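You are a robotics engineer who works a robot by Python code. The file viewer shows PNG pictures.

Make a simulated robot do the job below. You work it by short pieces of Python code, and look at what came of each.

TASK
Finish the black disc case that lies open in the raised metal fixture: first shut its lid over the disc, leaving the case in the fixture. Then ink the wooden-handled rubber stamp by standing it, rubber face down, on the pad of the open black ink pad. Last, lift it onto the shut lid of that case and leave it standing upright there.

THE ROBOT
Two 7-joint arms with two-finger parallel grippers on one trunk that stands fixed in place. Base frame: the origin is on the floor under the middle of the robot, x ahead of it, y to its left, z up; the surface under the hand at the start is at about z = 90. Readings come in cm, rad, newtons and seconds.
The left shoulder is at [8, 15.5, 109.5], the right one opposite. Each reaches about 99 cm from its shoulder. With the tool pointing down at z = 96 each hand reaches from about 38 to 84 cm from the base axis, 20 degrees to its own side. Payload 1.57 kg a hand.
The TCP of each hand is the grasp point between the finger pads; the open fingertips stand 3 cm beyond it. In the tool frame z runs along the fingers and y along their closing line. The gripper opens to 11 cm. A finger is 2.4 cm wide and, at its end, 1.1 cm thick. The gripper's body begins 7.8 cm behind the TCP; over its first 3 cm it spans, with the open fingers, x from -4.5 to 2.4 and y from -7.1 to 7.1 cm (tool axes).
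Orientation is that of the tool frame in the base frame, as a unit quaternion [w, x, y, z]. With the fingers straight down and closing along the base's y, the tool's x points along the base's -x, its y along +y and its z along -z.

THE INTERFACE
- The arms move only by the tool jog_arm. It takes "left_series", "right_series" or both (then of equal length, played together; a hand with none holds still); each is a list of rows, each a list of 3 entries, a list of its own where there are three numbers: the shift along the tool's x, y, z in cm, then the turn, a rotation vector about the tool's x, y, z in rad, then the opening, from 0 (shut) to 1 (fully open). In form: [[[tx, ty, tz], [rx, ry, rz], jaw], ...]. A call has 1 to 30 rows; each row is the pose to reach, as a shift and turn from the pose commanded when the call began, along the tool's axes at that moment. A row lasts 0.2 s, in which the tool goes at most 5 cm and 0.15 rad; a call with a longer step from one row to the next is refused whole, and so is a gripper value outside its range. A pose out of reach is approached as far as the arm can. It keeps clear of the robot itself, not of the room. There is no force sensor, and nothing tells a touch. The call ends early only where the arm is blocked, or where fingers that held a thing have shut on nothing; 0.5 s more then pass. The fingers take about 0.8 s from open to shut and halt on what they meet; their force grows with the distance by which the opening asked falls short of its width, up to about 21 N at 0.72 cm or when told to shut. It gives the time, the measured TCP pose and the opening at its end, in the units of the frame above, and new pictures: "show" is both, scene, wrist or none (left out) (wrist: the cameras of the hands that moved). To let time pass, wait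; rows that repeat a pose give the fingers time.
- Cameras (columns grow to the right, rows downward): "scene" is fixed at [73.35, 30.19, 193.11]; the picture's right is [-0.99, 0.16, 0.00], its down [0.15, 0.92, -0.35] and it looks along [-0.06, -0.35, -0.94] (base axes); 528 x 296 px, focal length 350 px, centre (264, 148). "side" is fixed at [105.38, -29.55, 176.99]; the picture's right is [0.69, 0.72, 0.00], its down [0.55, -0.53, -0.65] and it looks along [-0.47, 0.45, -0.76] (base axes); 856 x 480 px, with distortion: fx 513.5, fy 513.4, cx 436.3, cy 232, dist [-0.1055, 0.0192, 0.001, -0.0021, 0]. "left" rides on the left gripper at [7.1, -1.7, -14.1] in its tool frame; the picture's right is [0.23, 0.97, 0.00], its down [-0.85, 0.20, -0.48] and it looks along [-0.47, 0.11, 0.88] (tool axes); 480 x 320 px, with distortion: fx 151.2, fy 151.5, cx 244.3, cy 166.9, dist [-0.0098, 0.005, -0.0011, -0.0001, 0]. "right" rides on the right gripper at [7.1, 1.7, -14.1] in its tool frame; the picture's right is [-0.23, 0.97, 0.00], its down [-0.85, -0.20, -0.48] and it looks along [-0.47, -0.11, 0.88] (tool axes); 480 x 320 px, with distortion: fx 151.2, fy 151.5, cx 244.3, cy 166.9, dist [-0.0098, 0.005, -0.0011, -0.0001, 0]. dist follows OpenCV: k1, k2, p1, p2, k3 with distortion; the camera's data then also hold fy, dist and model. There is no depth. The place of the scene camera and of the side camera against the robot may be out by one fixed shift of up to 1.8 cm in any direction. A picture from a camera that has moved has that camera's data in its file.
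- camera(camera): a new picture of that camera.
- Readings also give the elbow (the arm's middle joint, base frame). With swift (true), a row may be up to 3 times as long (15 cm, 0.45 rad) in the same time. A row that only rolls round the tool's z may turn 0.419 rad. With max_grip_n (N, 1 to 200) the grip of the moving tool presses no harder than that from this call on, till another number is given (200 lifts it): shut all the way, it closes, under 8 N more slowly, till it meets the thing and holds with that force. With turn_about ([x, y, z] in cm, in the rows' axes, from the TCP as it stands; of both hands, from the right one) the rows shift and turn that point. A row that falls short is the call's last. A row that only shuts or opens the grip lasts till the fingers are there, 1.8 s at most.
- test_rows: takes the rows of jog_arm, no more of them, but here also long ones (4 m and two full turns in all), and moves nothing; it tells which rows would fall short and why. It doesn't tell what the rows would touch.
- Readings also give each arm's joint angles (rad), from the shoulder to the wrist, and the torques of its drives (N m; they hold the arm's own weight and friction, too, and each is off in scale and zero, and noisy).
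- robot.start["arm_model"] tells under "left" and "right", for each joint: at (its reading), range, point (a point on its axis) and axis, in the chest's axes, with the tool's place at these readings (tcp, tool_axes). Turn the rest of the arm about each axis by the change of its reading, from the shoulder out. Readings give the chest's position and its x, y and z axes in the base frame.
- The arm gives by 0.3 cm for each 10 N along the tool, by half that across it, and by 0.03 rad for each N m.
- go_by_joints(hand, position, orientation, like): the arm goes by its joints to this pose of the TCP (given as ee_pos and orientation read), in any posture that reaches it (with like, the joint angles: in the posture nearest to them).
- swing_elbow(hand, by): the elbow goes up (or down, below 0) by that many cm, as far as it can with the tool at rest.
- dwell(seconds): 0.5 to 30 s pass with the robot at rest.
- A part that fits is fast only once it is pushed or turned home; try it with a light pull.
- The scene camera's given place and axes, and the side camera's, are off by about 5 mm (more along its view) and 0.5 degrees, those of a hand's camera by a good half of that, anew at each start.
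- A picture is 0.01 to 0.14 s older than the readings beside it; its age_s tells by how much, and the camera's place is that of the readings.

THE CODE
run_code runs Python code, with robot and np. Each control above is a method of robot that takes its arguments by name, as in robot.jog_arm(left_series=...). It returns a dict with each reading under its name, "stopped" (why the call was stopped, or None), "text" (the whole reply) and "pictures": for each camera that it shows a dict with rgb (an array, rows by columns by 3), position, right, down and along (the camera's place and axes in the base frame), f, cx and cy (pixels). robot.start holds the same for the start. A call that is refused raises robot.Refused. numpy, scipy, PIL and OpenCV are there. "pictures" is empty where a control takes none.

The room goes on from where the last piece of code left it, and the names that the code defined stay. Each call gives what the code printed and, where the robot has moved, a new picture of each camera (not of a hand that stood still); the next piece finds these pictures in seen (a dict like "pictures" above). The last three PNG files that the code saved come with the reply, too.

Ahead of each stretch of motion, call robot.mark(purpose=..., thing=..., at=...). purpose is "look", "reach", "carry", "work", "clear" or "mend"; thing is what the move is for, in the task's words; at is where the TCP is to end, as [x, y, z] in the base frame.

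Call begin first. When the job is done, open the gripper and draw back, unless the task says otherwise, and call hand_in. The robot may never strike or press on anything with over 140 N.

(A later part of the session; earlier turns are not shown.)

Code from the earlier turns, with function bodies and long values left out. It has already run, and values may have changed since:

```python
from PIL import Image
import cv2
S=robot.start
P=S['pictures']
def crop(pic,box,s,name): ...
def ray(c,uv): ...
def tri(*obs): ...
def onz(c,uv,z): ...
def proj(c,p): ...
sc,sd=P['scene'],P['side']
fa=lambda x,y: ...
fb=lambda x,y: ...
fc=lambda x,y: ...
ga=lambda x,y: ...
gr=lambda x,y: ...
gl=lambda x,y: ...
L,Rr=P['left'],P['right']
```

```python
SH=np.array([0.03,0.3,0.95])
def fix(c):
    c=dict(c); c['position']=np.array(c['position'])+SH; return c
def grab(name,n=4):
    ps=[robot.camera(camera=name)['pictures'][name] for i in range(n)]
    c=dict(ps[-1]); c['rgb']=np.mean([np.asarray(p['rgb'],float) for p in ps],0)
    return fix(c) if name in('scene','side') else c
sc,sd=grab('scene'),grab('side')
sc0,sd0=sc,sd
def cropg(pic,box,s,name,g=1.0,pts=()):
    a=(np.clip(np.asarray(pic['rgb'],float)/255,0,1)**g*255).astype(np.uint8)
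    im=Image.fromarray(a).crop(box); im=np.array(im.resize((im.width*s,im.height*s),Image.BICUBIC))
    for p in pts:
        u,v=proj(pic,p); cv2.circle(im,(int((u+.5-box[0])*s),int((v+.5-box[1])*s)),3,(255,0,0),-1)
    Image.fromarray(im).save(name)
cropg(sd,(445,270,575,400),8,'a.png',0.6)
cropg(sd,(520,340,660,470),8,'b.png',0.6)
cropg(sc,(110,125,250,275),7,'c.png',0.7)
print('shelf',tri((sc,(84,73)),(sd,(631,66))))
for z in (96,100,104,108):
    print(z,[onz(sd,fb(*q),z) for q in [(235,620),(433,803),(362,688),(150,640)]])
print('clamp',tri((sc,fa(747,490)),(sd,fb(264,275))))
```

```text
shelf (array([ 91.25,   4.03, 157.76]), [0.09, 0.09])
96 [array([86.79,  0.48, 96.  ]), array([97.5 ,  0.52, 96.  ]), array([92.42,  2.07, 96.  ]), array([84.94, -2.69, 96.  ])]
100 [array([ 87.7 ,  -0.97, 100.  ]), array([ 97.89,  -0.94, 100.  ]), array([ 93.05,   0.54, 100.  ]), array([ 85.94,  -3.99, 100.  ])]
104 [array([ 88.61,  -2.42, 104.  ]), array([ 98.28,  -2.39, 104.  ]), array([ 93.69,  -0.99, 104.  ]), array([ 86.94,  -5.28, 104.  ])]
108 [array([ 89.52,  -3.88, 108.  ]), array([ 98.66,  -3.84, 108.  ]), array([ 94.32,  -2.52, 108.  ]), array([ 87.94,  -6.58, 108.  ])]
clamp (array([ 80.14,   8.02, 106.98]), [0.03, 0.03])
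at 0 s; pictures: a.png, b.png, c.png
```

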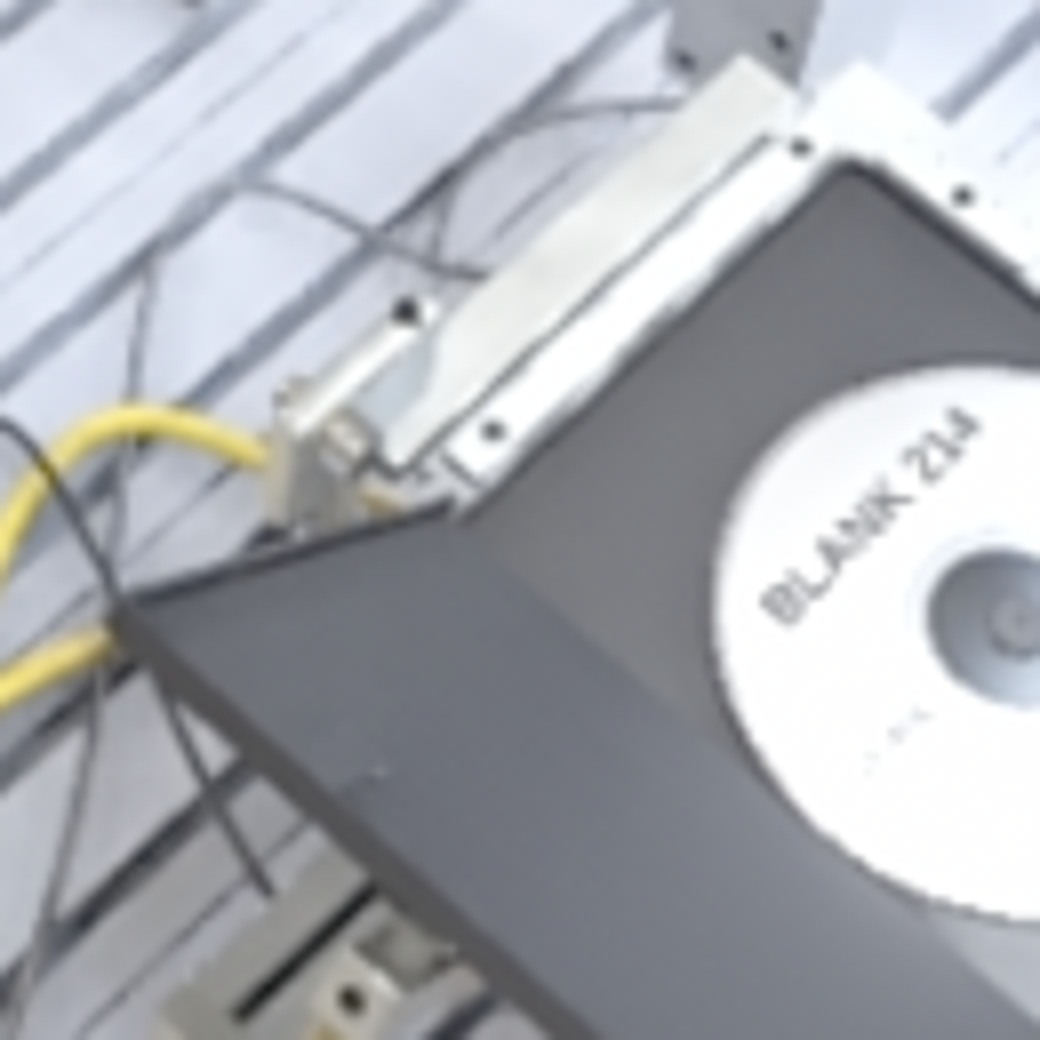

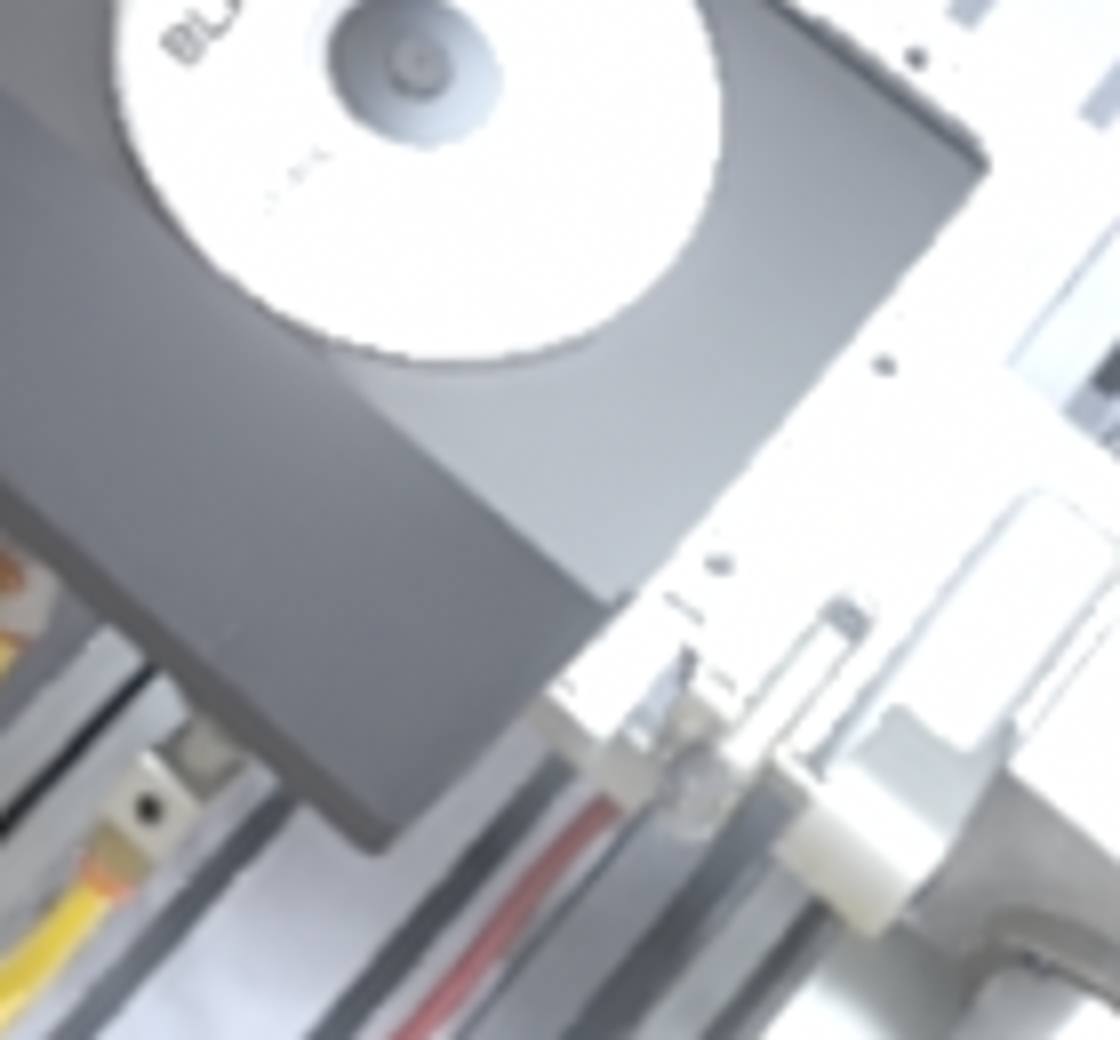

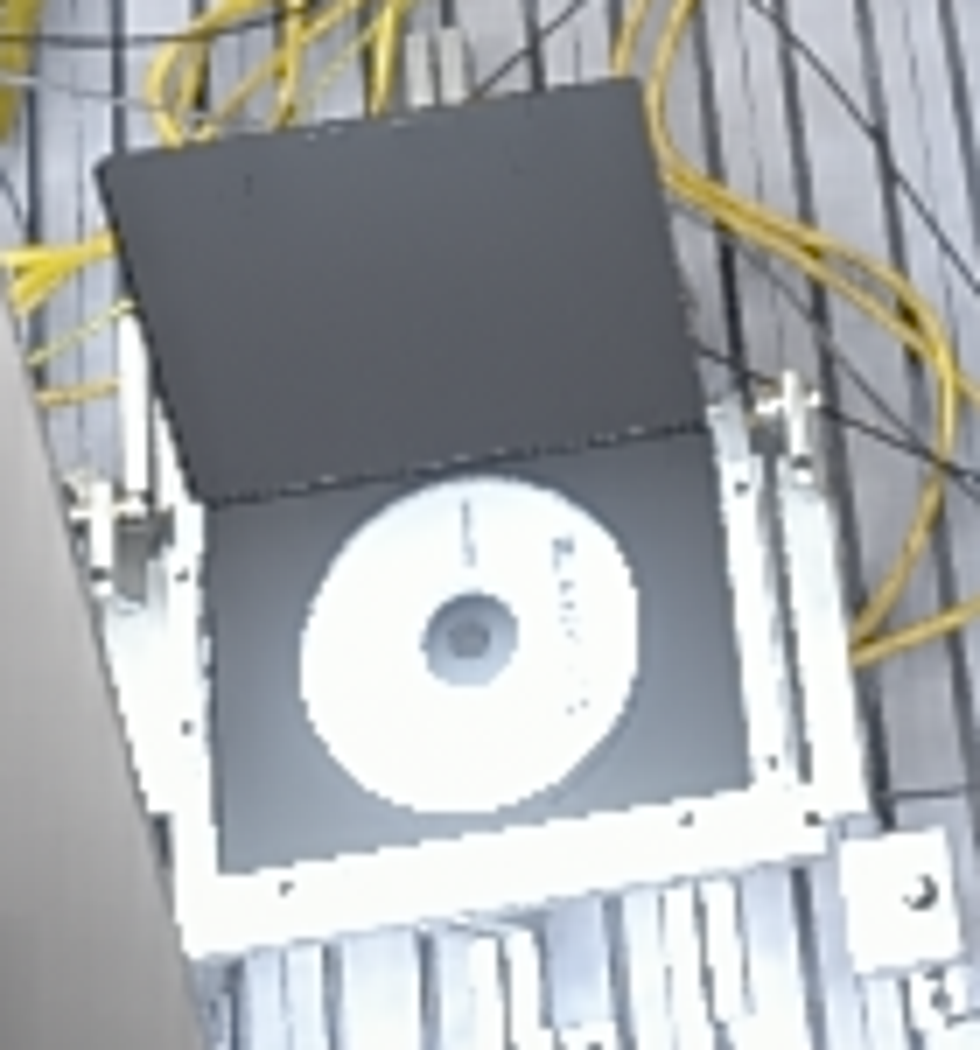

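```python
from scipy.spatial.transform import Rotation as Ro, Slerp
def q2R(q): return Ro.from_quat([q[1],q[2],q[3],q[0]]).as_matrix()
def ori(pitch,yaw):
    f,p=np.radians([pitch,yaw])
    z=np.array([np.cos(f)*np.cos(p),np.cos(f)*np.sin(p),-np.sin(f)]);y=np.array([-np.sin(p),np.cos(p),0])
    return np.c_[np.cross(y,z),y,z]
CMD={h:(np.array(S[h+'_ee_pos'],float),q2R(S[h+'_orientation']),1.0) for h in('left','right')}
def rows(h,poses):
    p0,R0,_=CMD[h]
    return [[(R0.T@(np.array(p)-p0)).tolist(),Ro.from_matrix(R0.T@R).as_rotvec().tolist(),float(np.clip(j,0,1))] for p,R,j in poses]
def play(left=None,right=None,**kw):
    a={}
    if left:a['left_series']=rows('left',left)
    if right:a['right_series']=rows('right',right)
    r=robot.jog_arm(**a,**kw)
    for h,ps in(('left',left),('right',right)):
        if ps:
            CMD[h]=(np.array(ps[-1][0],float),ps[-1][1],ps[-1][2])
            print(h,'t',r['t'],'pos',r[h+'_ee_pos'],'err',(np.array(r[h+'_ee_pos'])-CMD[h][0]).round(2),'rot err',Ro.from_matrix(CMD[h][1].T@q2R(r[h+'_orientation'])).as_rotvec().round(3),'open',r[h+'_opening'],'\n  q',r[h+'_joint angles'],'\n  tau',r[h+'_joint torques'],'elbow',r[h+'_elbow'])
    if r['stopped']: print('STOPPED',r['stopped'],r['text'])
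    return r
ease=lambda s:s*s*(3-2*s)
def bez(pts,s):
    pts=[np.array(p,float) for p in pts]
    while len(pts)>1: pts=[a*(1-s)+b*s for a,b in zip(pts[:-1],pts[1:])]
    return pts[0]
def path(start,pts,R,j,n,rend=1.0):
    p0,R0,j0=start; sl=Slerp([0,1],Ro.from_matrix([R0,R])); out=[]
    for i in range(1,n+1):
        s=ease(i/n); t=ease(min(1,i/n/rend))
        out.append((bez([p0]+list(pts),s),sl(t).as_matrix(),j0+(j-j0)*t))
    return out
def steps(start,ps):
    a=[start]+ps
    return max(np.linalg.norm(x[0]-y[0]) for x,y in zip(a,a[1:])),max(Ro.from_matrix(x[1].T@y[1]).magnitude() for x,y in zip(a,a[1:]))
H=np.array([91.0,5.5,105.6])
def lidpose(th,r=11.0,gap=0.0):
    k=np.clip((135-th)/135,0,1)
    R=ori(20+24*k,35-10*k); t=np.radians(th)
    u=np.array([0,np.cos(t),np.sin(t)]);n=np.array([0,-np.sin(t),np.cos(t)])
    m=min((R@[a*1.2,b*1.1,0])@n for a in(-1,1) for b in(-1,1))
    tip=H+r*u+(0.65-m+gap)*n
    return (tip-3*R[:,2],R,0.0)
pre=lidpose(135,r=13,gap=3.0)
print(pre[0],[lidpose(t)[0].round(1) for t in(135,90,45,0)])
app=path(CMD['right'],[[68,-17,130],pre[0]+[-7,-7,1],pre[0]],pre[1],0.0,18,0.9)
print(steps(CMD['right'],app))
print(robot.test_rows(right_series=rows('right',app+[lidpose(t) for t in np.linspace(135,-3,12)]))['text'])
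for pit in (55,50,45,40):
    Rg=ori(pit,0)
    ps=[([54,7.9,104],Rg,.6),([57.9,7.9,96.5],Rg,.6),([58,8,101],Rg,.3),([60.3,25,101],Rg,.3),([60.3,25,97.8],Rg,.3),([62,22,118],Rg,.3),([92,12,118],Rg,.3),([92,12,112.6],Rg,.3)]
    print(pit,robot.test_rows(left_series=rows('left',ps))['text'])
```

```text
[ 88.69074661  -9.02233855 112.10545482] [array([ 88.7,  -5.5, 112.8]), array([ 88.7,   2.2, 118. ]), array([ 88.9,  10.9, 116.4]), array([ 89. ,  15.6, 109.2])]
(np.float64(4.319759619225112), 0.12470264426111291)
every row is in reach
55 left hand would fall short: row 7 (row 7: the arm is stretched; short by 1.3 cm and 0.0 rad; another posture of the arm reaches the last pose)
50 every row is in reach
45 every row is in reach
40 every row is in reach
at 0 s; pictures: scene, side
```

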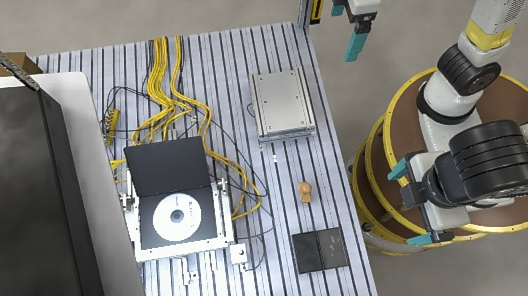

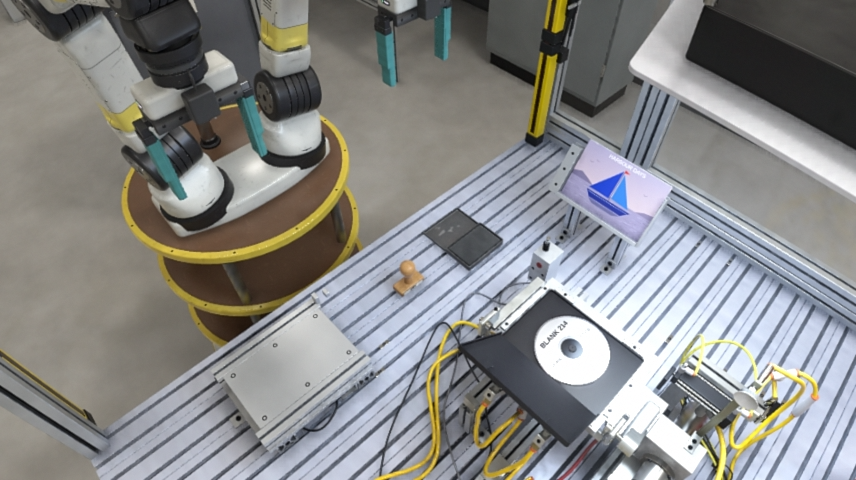

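```python
pre=lidpose(135,r=12,gap=2.5)
app=path(CMD['right'],[[68,-17,130],pre[0]+[-7,-7,1],pre[0]],pre[1],0.0,18,0.9)
print(steps(CMD['right'],app))
robot.mark(purpose='reach',thing='lid of the black disc case',at=pre[0].tolist())
r=play(right=app)
```

```text
(np.float64(4.349963144366504), 0.12470264426111291)
right t 3.9 pos [88.67, -8.37, 111.88] err [-0.02 -0.41  0.13] rot err [-0.002 -0.004 -0.003] open 0.0 
  q [0.52, 0.909, 0.827, 1.34, 0.621, 0.18, -1.527] 
  tau [-8.02, -22.81, 7.55, -5.71, 0.14, 0.15, 0.0] elbow [37.64, -32.66, 129.25]
at 4 s; pictures: scene, right, side
```

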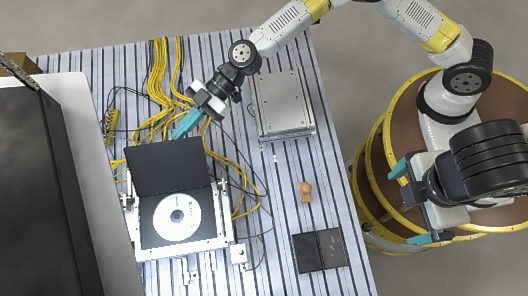

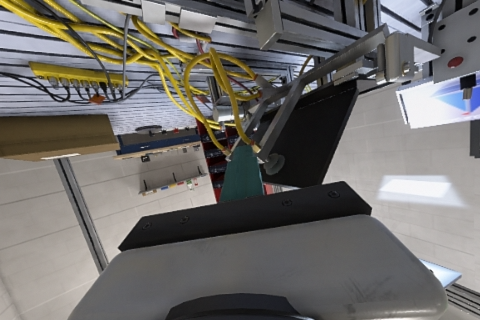

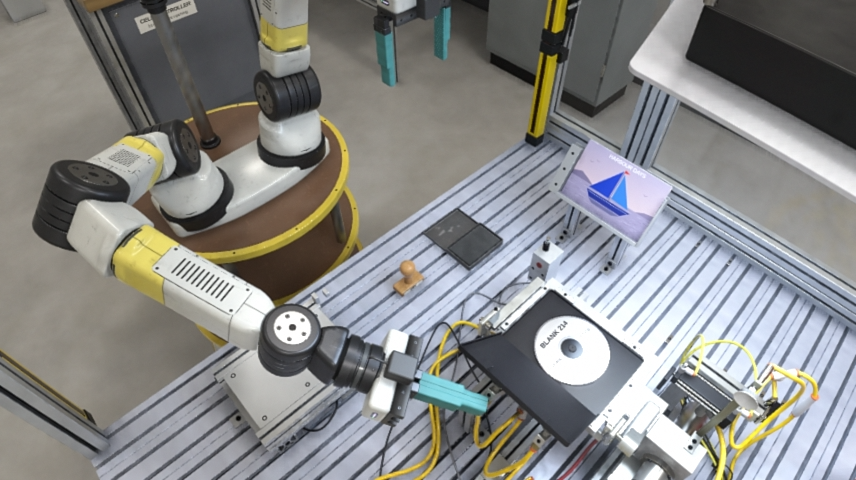

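```python
r1=grab('right');sd=grab('side');sc=grab('scene')
rr=robot.camera(camera='right');print(rr['text'])
cropg(r1,(180,50,380,220),6,'a.png',0.55)
cropg(sd,(430,330,590,480),7,'b.png',0.7)
cropg(sc,(120,90,230,170),9,'c.png',0.7)
print({k:v for k,v in r1.items() if k!='rgb'})
```

```text
taken
{'position': array([ 74.87, -16.04, 109.95]), 'right': array([-0.4959,  0.8424,  0.2112]), 'down': array([-0.0206, -0.2545,  0.9669]), 'along': array([0.8682, 0.4751, 0.1435]), 'f': 151.2, 'cx': 244.3, 'cy': 166.9, 'fy': 151.5, 'dist': array([-0.0098,  0.005 , -0.0011, -0.0001,  0.    ]), 'model': 'radial', 'age_s': 0.05}
at 4 s; pictures: a.png, b.png, c.png
```

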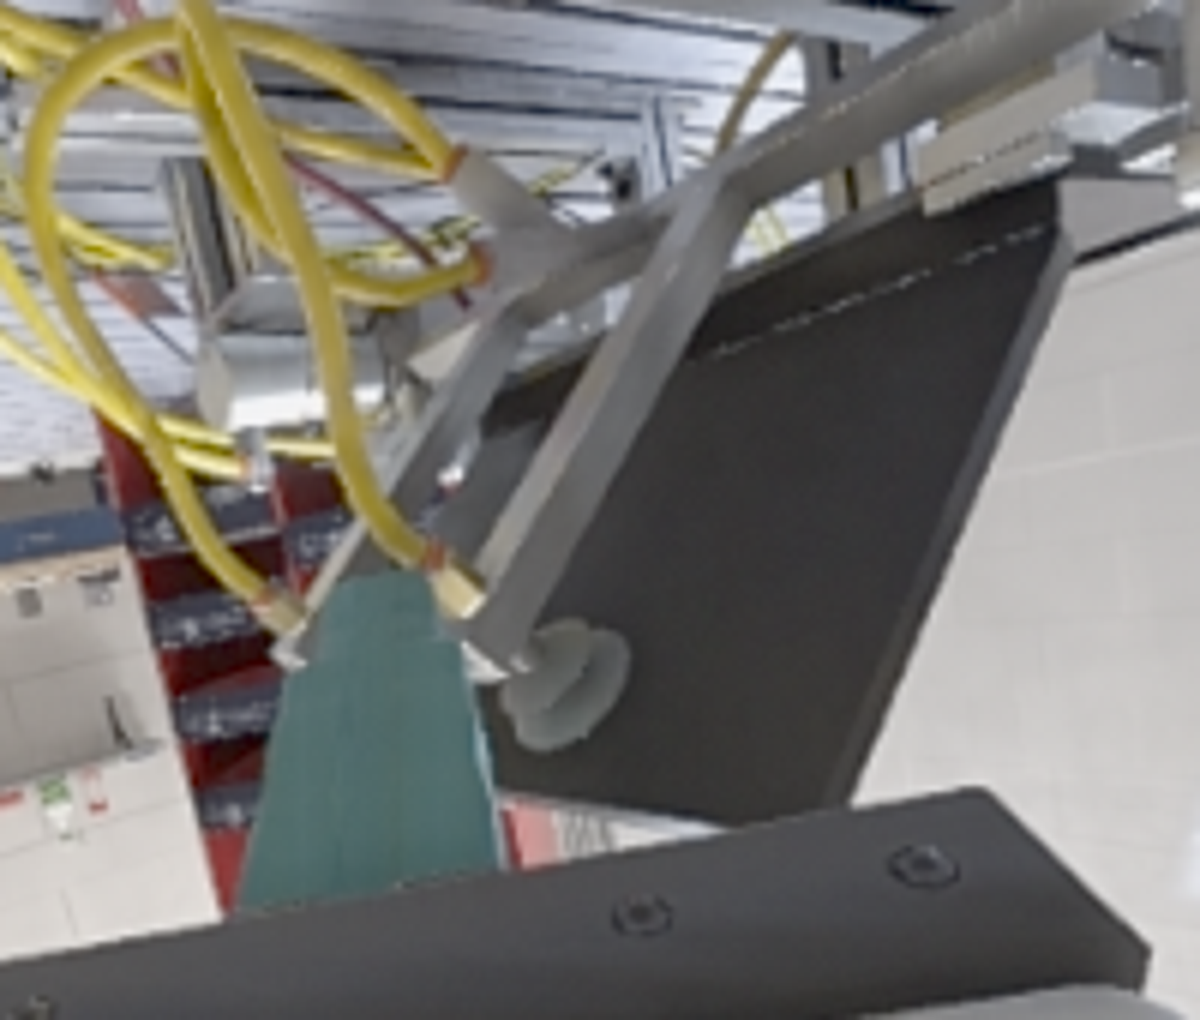

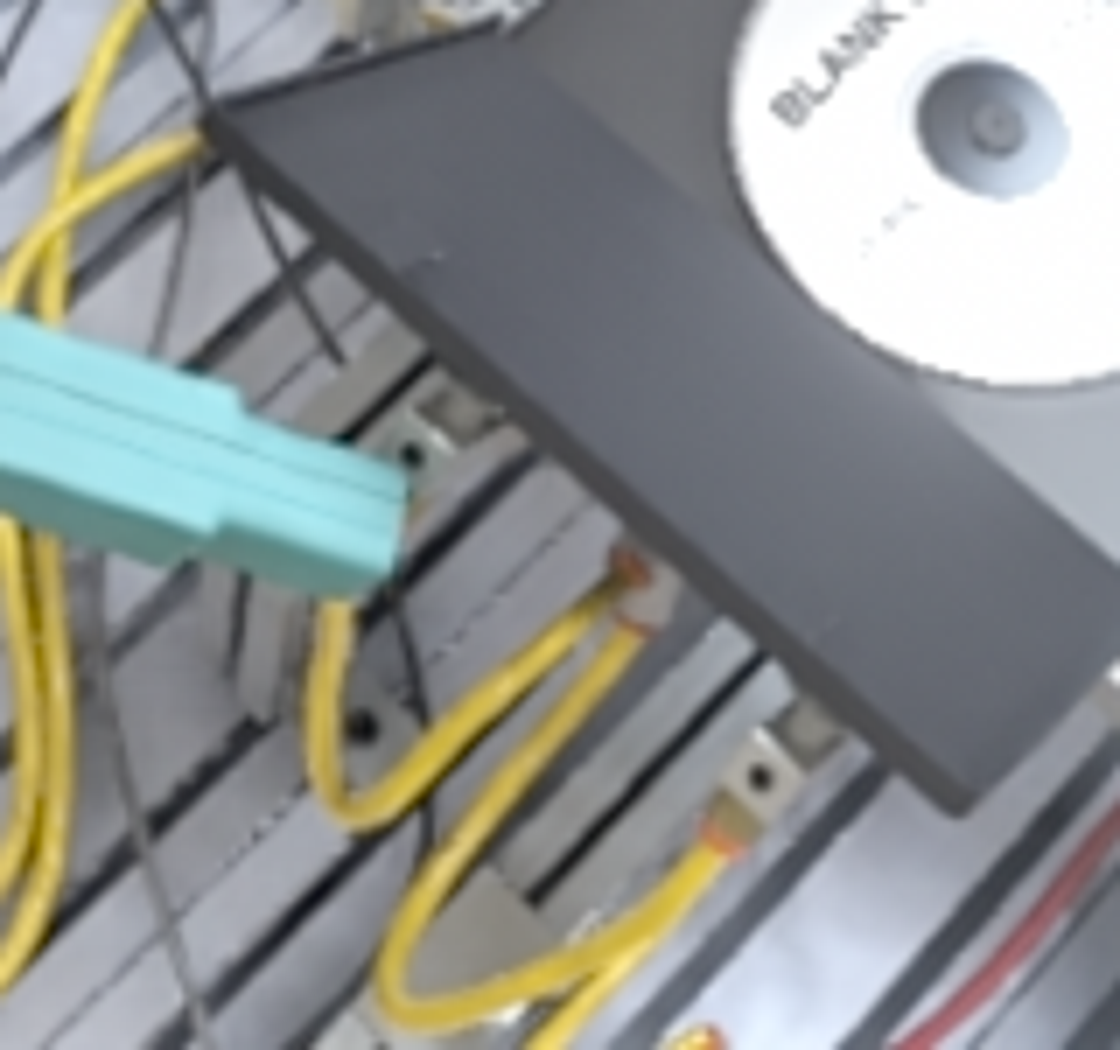

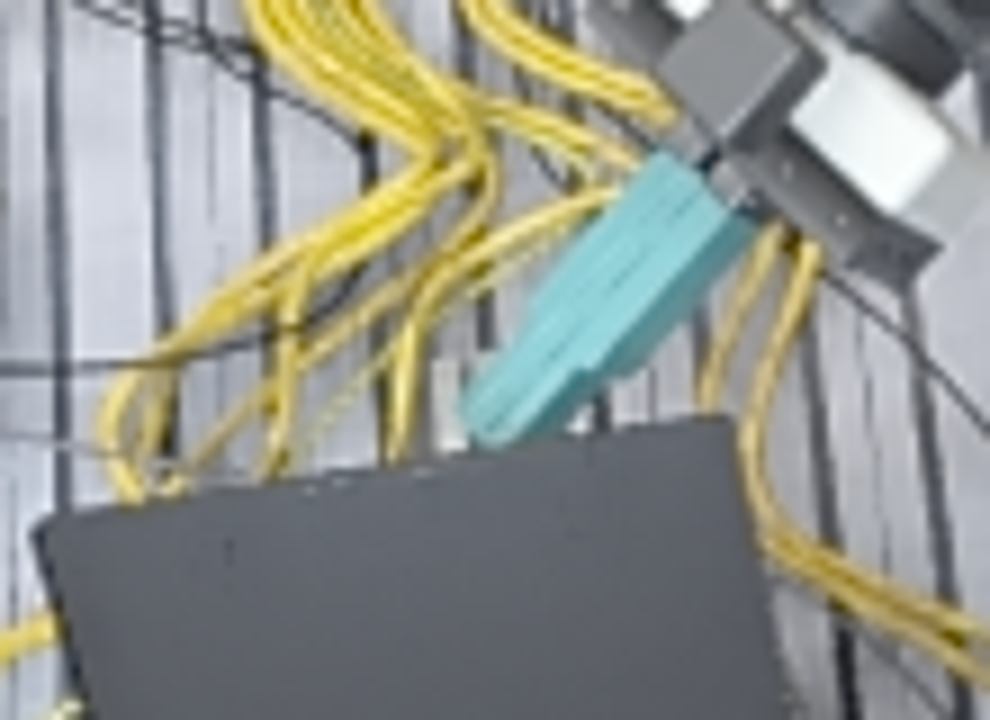

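```python
ha=lambda x,y:(180+x/6-.5,50+y/6-.5)
hb=lambda x,y:(430+x/7-.5,330+y/7-.5)
print('near orange',tri((r1,ha(432,557)),(sd0,fb(220,657))))
print('far orange',tri((r1,ha(268,602)),(sd,hb(720,840))))
print('near arm end',tri((r1,ha(485,668)),(sd,hb(410,455))))
print('far arm end',tri((r1,ha(288,660)),(sd,hb(760,776))))
print('near nut',tri((r1,ha(525,660)),(sd,hb(452,405))))
print('Y',tri((r1,ha(478,263)),(sd,hb(630,568))))
def onx(c,uv,x):
    o,d=ray(c,uv);return (o+d*(x-o[0])/d[0]).round(2)
for n,q,x in [('cup top',(545,752),89.7),('cup bottom',(625,640),89.7),('hinge outer',(1055,228),83.4),('hinge inner',(1072,255),83.4),('base bottom',(1057,175),83.4),('lid outer',(828,800),83.4),('lid inner',(853,800),83.4),('arm top1',(510,675),89.2),('arm top2',(468,640),89.2),('rim',(1190,212),83.4)]:
    print(n,onx(r1,ha(*q),x))
for q in[(500,790),(725,826)]:
    print([onx(r1,ha(*q),x) for x in (85,87,89,91,93,95)])
p=np.array(r['right_ee_pos']);R=q2R(r['right_orientation'])
cs=[p+R@[a*1.2,b*1.1,3] for a in(-1,1) for b in(-1,1)];print(np.round(cs,2))
cropg(r1,(180,50,380,220),6,'a.png',0.55,cs)
cropg(sd,(430,330,590,480),7,'b.png',0.7,cs)
```

```text
near orange (array([ 90.47,  -5.86, 109.87]), [0.05, 0.05])
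far orange (array([ 99.12,  -5.97, 110.1 ]), [0.07, 0.07])
near arm end (array([ 90.37,  -5.31, 112.29]), [0.16, 0.16])
far arm end (array([ 99.17,  -5.47, 111.95]), [0.21, 0.21])
near nut (array([ 90.35,  -4.14, 112.42]), [0.05, 0.05])
Y (array([ 93.45,  -0.68, 103.12]), [0.08, 0.08])
cup top [ 89.7   -4.53 114.32]
cup bottom [ 89.7   -1.77 112.55]
hinge outer [ 83.4    4.39 106.49]
hinge inner [ 83.4    4.93 106.97]
base bottom [ 83.4    4.66 105.56]
lid outer [ 83.4   -4.35 114.7 ]
lid inner [ 83.4   -3.76 114.89]
arm top1 [ 89.2   -5.4  112.46]
arm top2 [ 89.2   -6.21 111.57]
rim [ 83.4   10.34 106.19]
[array([ 85.  ,  -9.07, 113.23]), array([ 87.  ,  -7.69, 113.87]), array([ 89.  ,  -6.31, 114.52]), array([ 91.  ,  -4.94, 115.17]), array([ 93.  ,  -3.56, 115.81]), array([ 95.  ,  -2.18, 116.46])]
[array([ 85.  ,  -4.83, 115.18]), array([ 87.  ,  -2.62, 116.21]), array([ 89.  ,  -0.41, 117.24]), array([ 91.  ,   1.8 , 118.28]), array([ 93.  ,   4.02, 119.31]), array([ 95.  ,   6.23, 120.34])]
[[ 91.94  -7.41 112.  ]
 [ 90.68  -5.61 111.99]
 [ 91.28  -7.88 109.74]
 [ 90.02  -6.08 109.73]]
at 4 s; pictures: a.png, b.png
```

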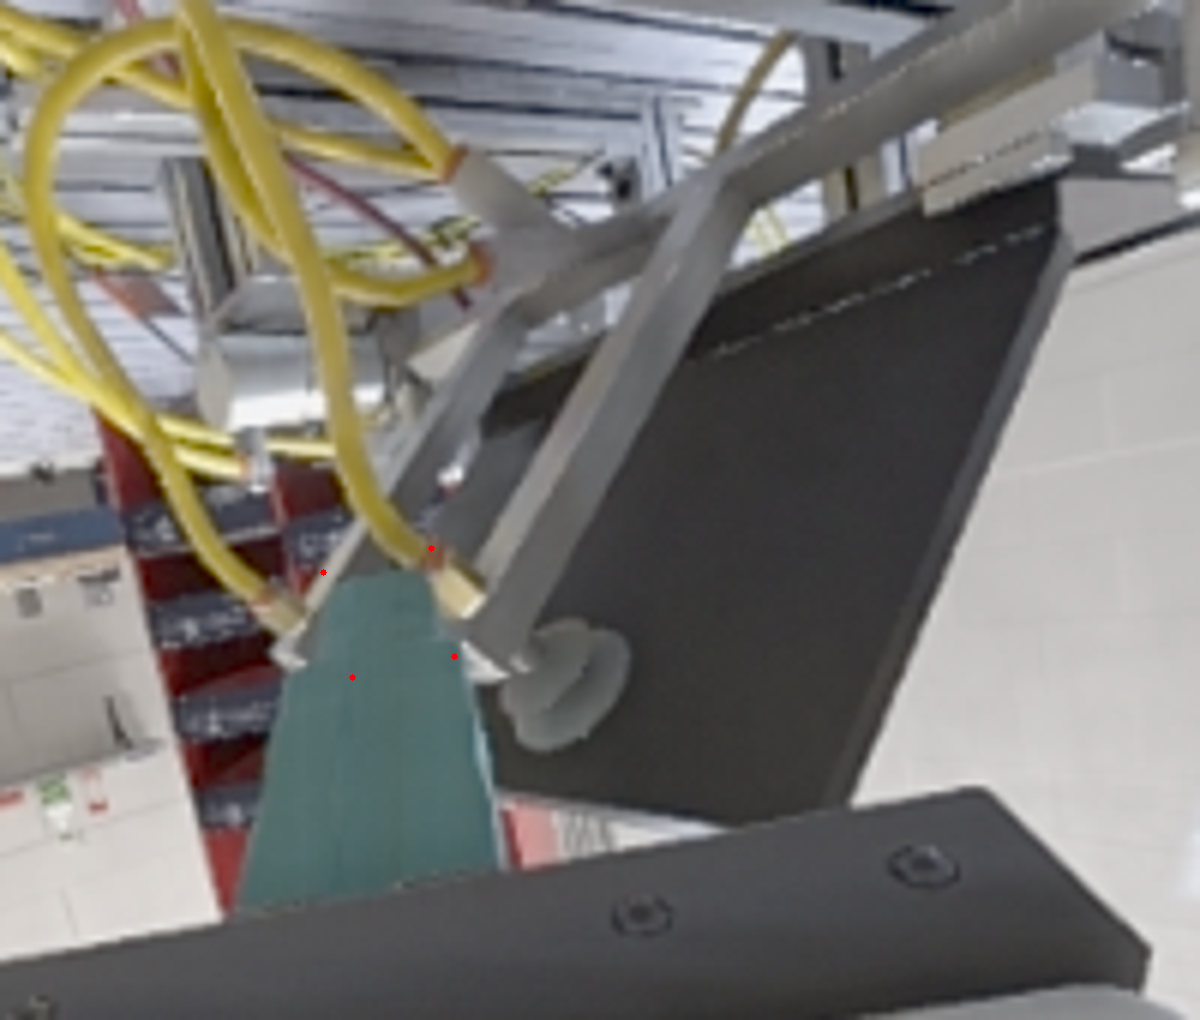

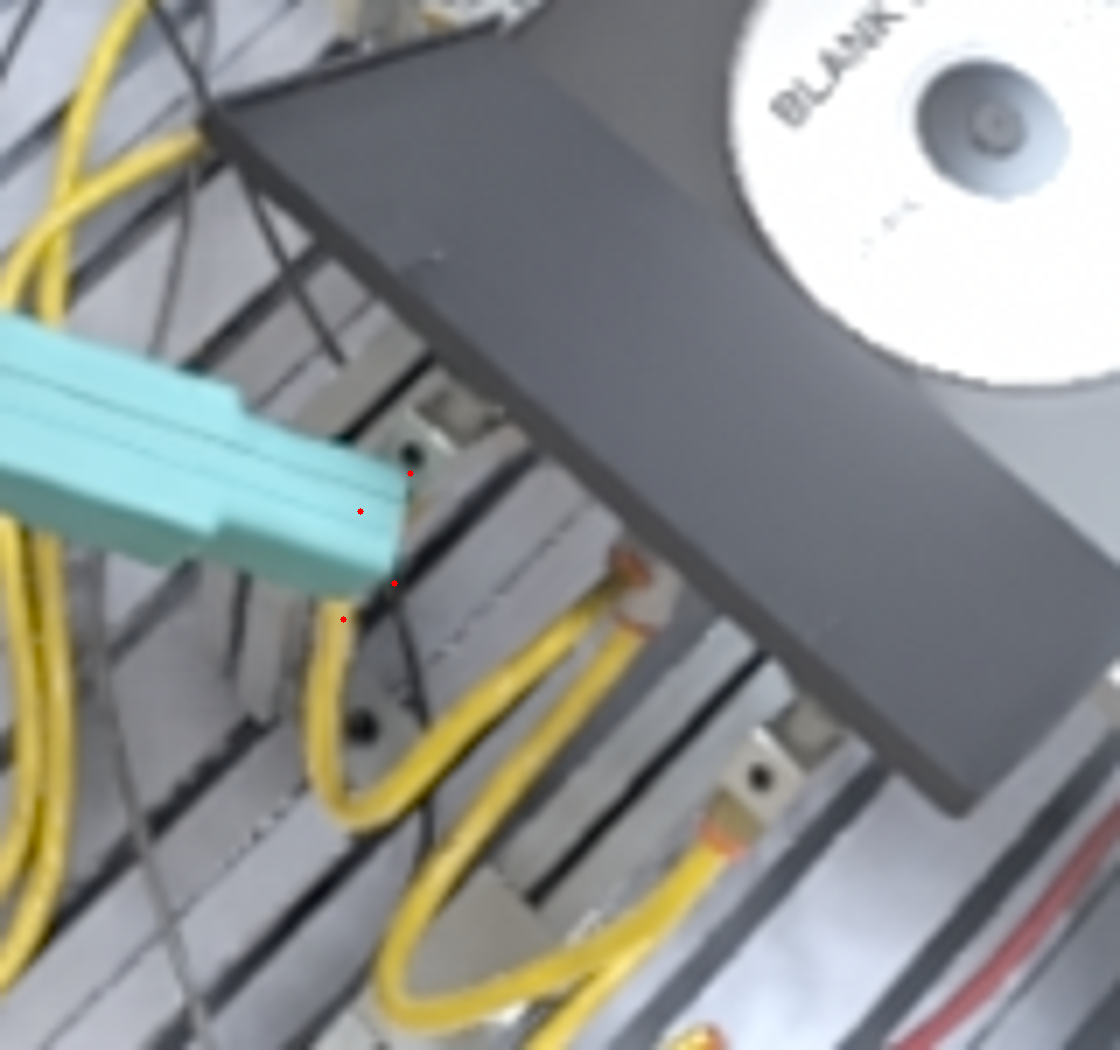

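```python
def lidpose(th,r=11.0,gap=0.0,x=86.3):
    k=np.clip((137-th)/137,0,1)
    R=ori(20+24*k,35-10*k); t=np.radians(th)
    u=np.array([0,np.cos(t),np.sin(t)]);n=np.array([0,-np.sin(t),np.cos(t)])
    m=min((R@[a*1.05,b*1.05,0])@n for a in(-1,1) for b in(-1,1))
    tip=np.array([x,5.2,105.9])+r*u+(0.1-m+gap)*n
    return (tip-3*R[:,2],R,0.0)
g=lidpose(137,gap=0.6);p0=CMD['right'][0]
ps=[(bez([p0,p0+[-3,-2,0],g[0]+[-0.6,-3.2,-0.9],g[0]],s),g[1],0.0) for s in (0.08,0.25,0.45,0.66,0.85,1.0)]
print(np.round([p+3*R[:,2] for p,R,j in ps],1))
ps+=[lidpose(t) for t in (134,129,124,119,115,113)]
robot.mark(purpose='work',thing='lid of the black disc case',at=ps[-1][0].tolist())
r=play(right=ps)
r2=grab('right');sd=grab('side');sc=grab('scene')
cropg(r2,(180,30,400,220),5,'a.png',0.55)
cropg(sd,(430,260,690,460),4,'b.png',0.7)
```

```text
[[ 90.3  -6.8 110.7]
 [ 88.9  -7.3 110.8]
 [ 87.6  -7.4 110.9]
 [ 86.6  -6.7 111.1]
 [ 86.2  -5.6 111.5]
 [ 86.3  -4.3 111.8]]
right t 7.3 pos [83.96, -2.06, 116.81] err [-0.05 -0.08  0.14] rot err [-0.003 -0.007 -0.002] open 0.0 
  q [0.351, 0.672, 0.654, 1.496, 0.702, 0.122, -1.346] 
  tau [-4.33, -22.89, 5.46, -8.04, 0.17, -0.27, -0.07] elbow [33.63, -27.04, 136.9]
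at 7 s; pictures: scene, right, side, a.png, b.png
```

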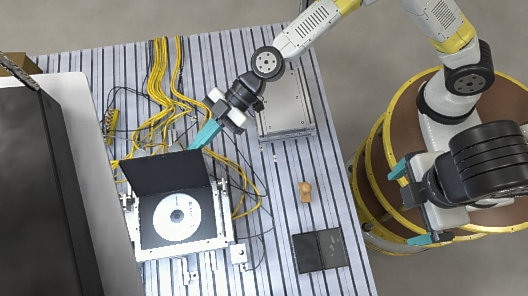

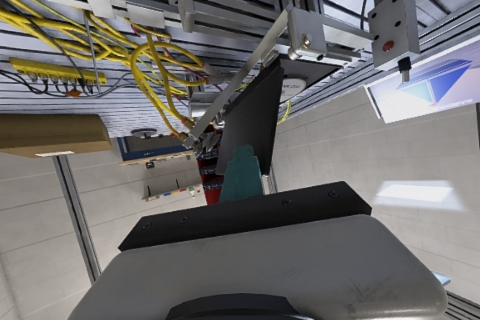

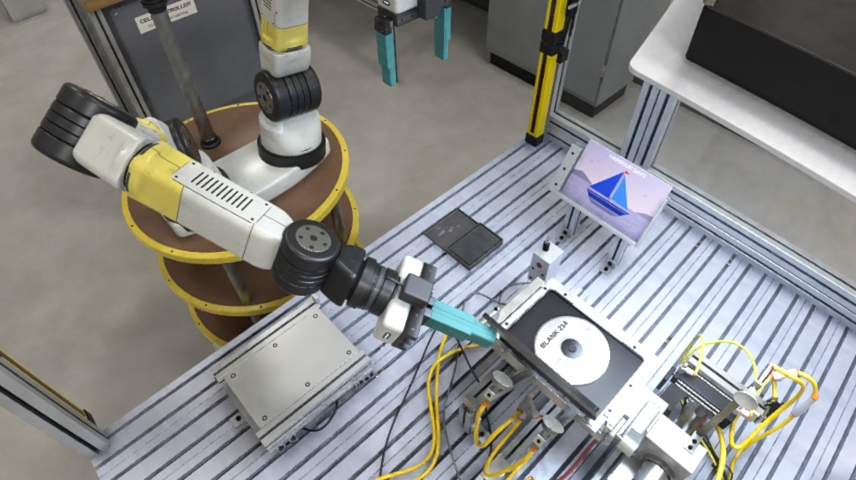

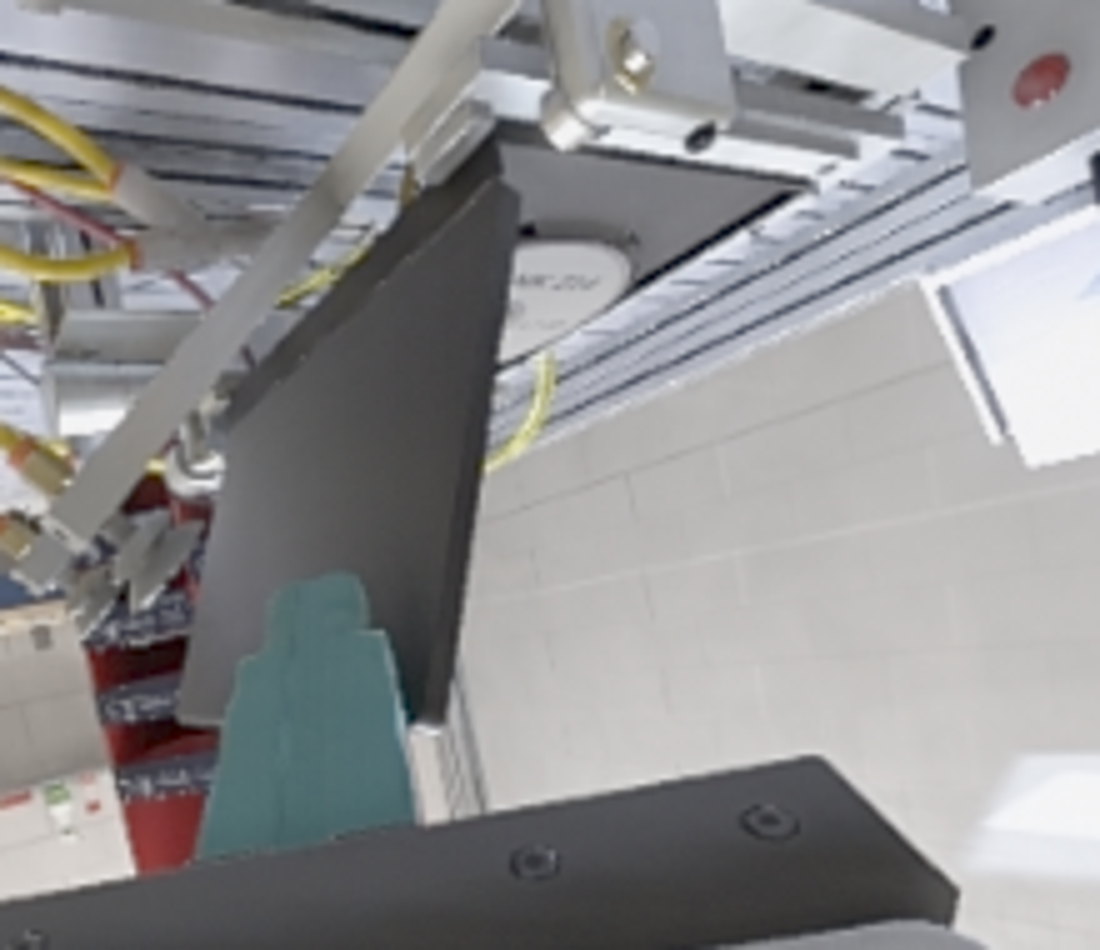

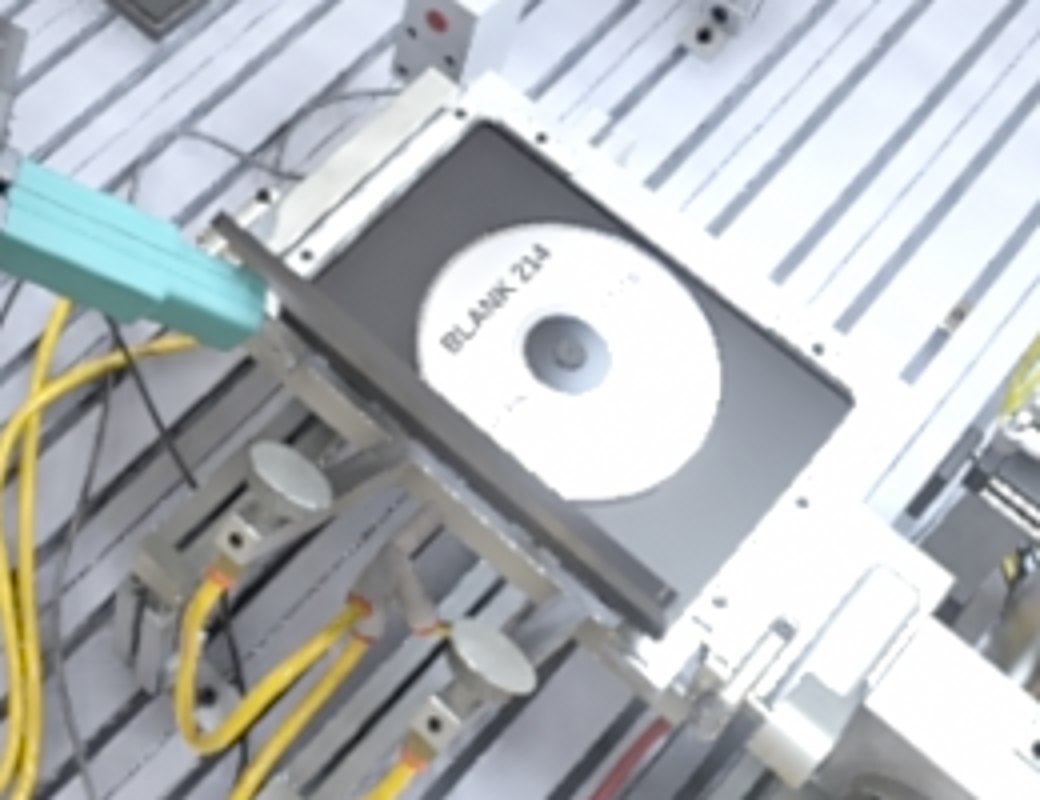

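```python
n=18;ps=[]
for i in range(1,n+1):
    s=ease(i/n); th=113+(7-113)*s
    ps.append(lidpose(th,x=86.3+4.7*ease(np.clip((100-th)/90,0,1))))
print(steps(CMD['right'],ps),robot.test_rows(right_series=rows('right',ps))['text'])
robot.mark(purpose='work',thing='lid of the black disc case',at=ps[-1][0].tolist())
r=play(right=ps)
r3=grab('right');sd=grab('side');sc=grab('scene')
cropg(r3,(100,40,400,240),4,'a.png',0.55)
cropg(sd,(470,250,690,460),5,'b.png',0.7)
cropg(sc,(110,150,260,280),7,'c.png',0.7)
```

```text
(np.float64(1.817771684050725), 0.029138146560923575) every row is in reach
right t 11.8 pos [88.86, 15.07, 110.4] err [-0.15  0.02  0.19] rot err [-0.001 -0.005 -0.008] open 0.0 
  q [-0.529, 0.997, -0.393, 0.862, 0.435, 0.564, -0.353] 
  tau [-5.0, -27.45, -1.27, -9.37, 0.17, -0.79, -0.07] elbow [38.78, -2.28, 130.18]
at 12 s; pictures: scene, right, side, a.png, b.png, c.png
```

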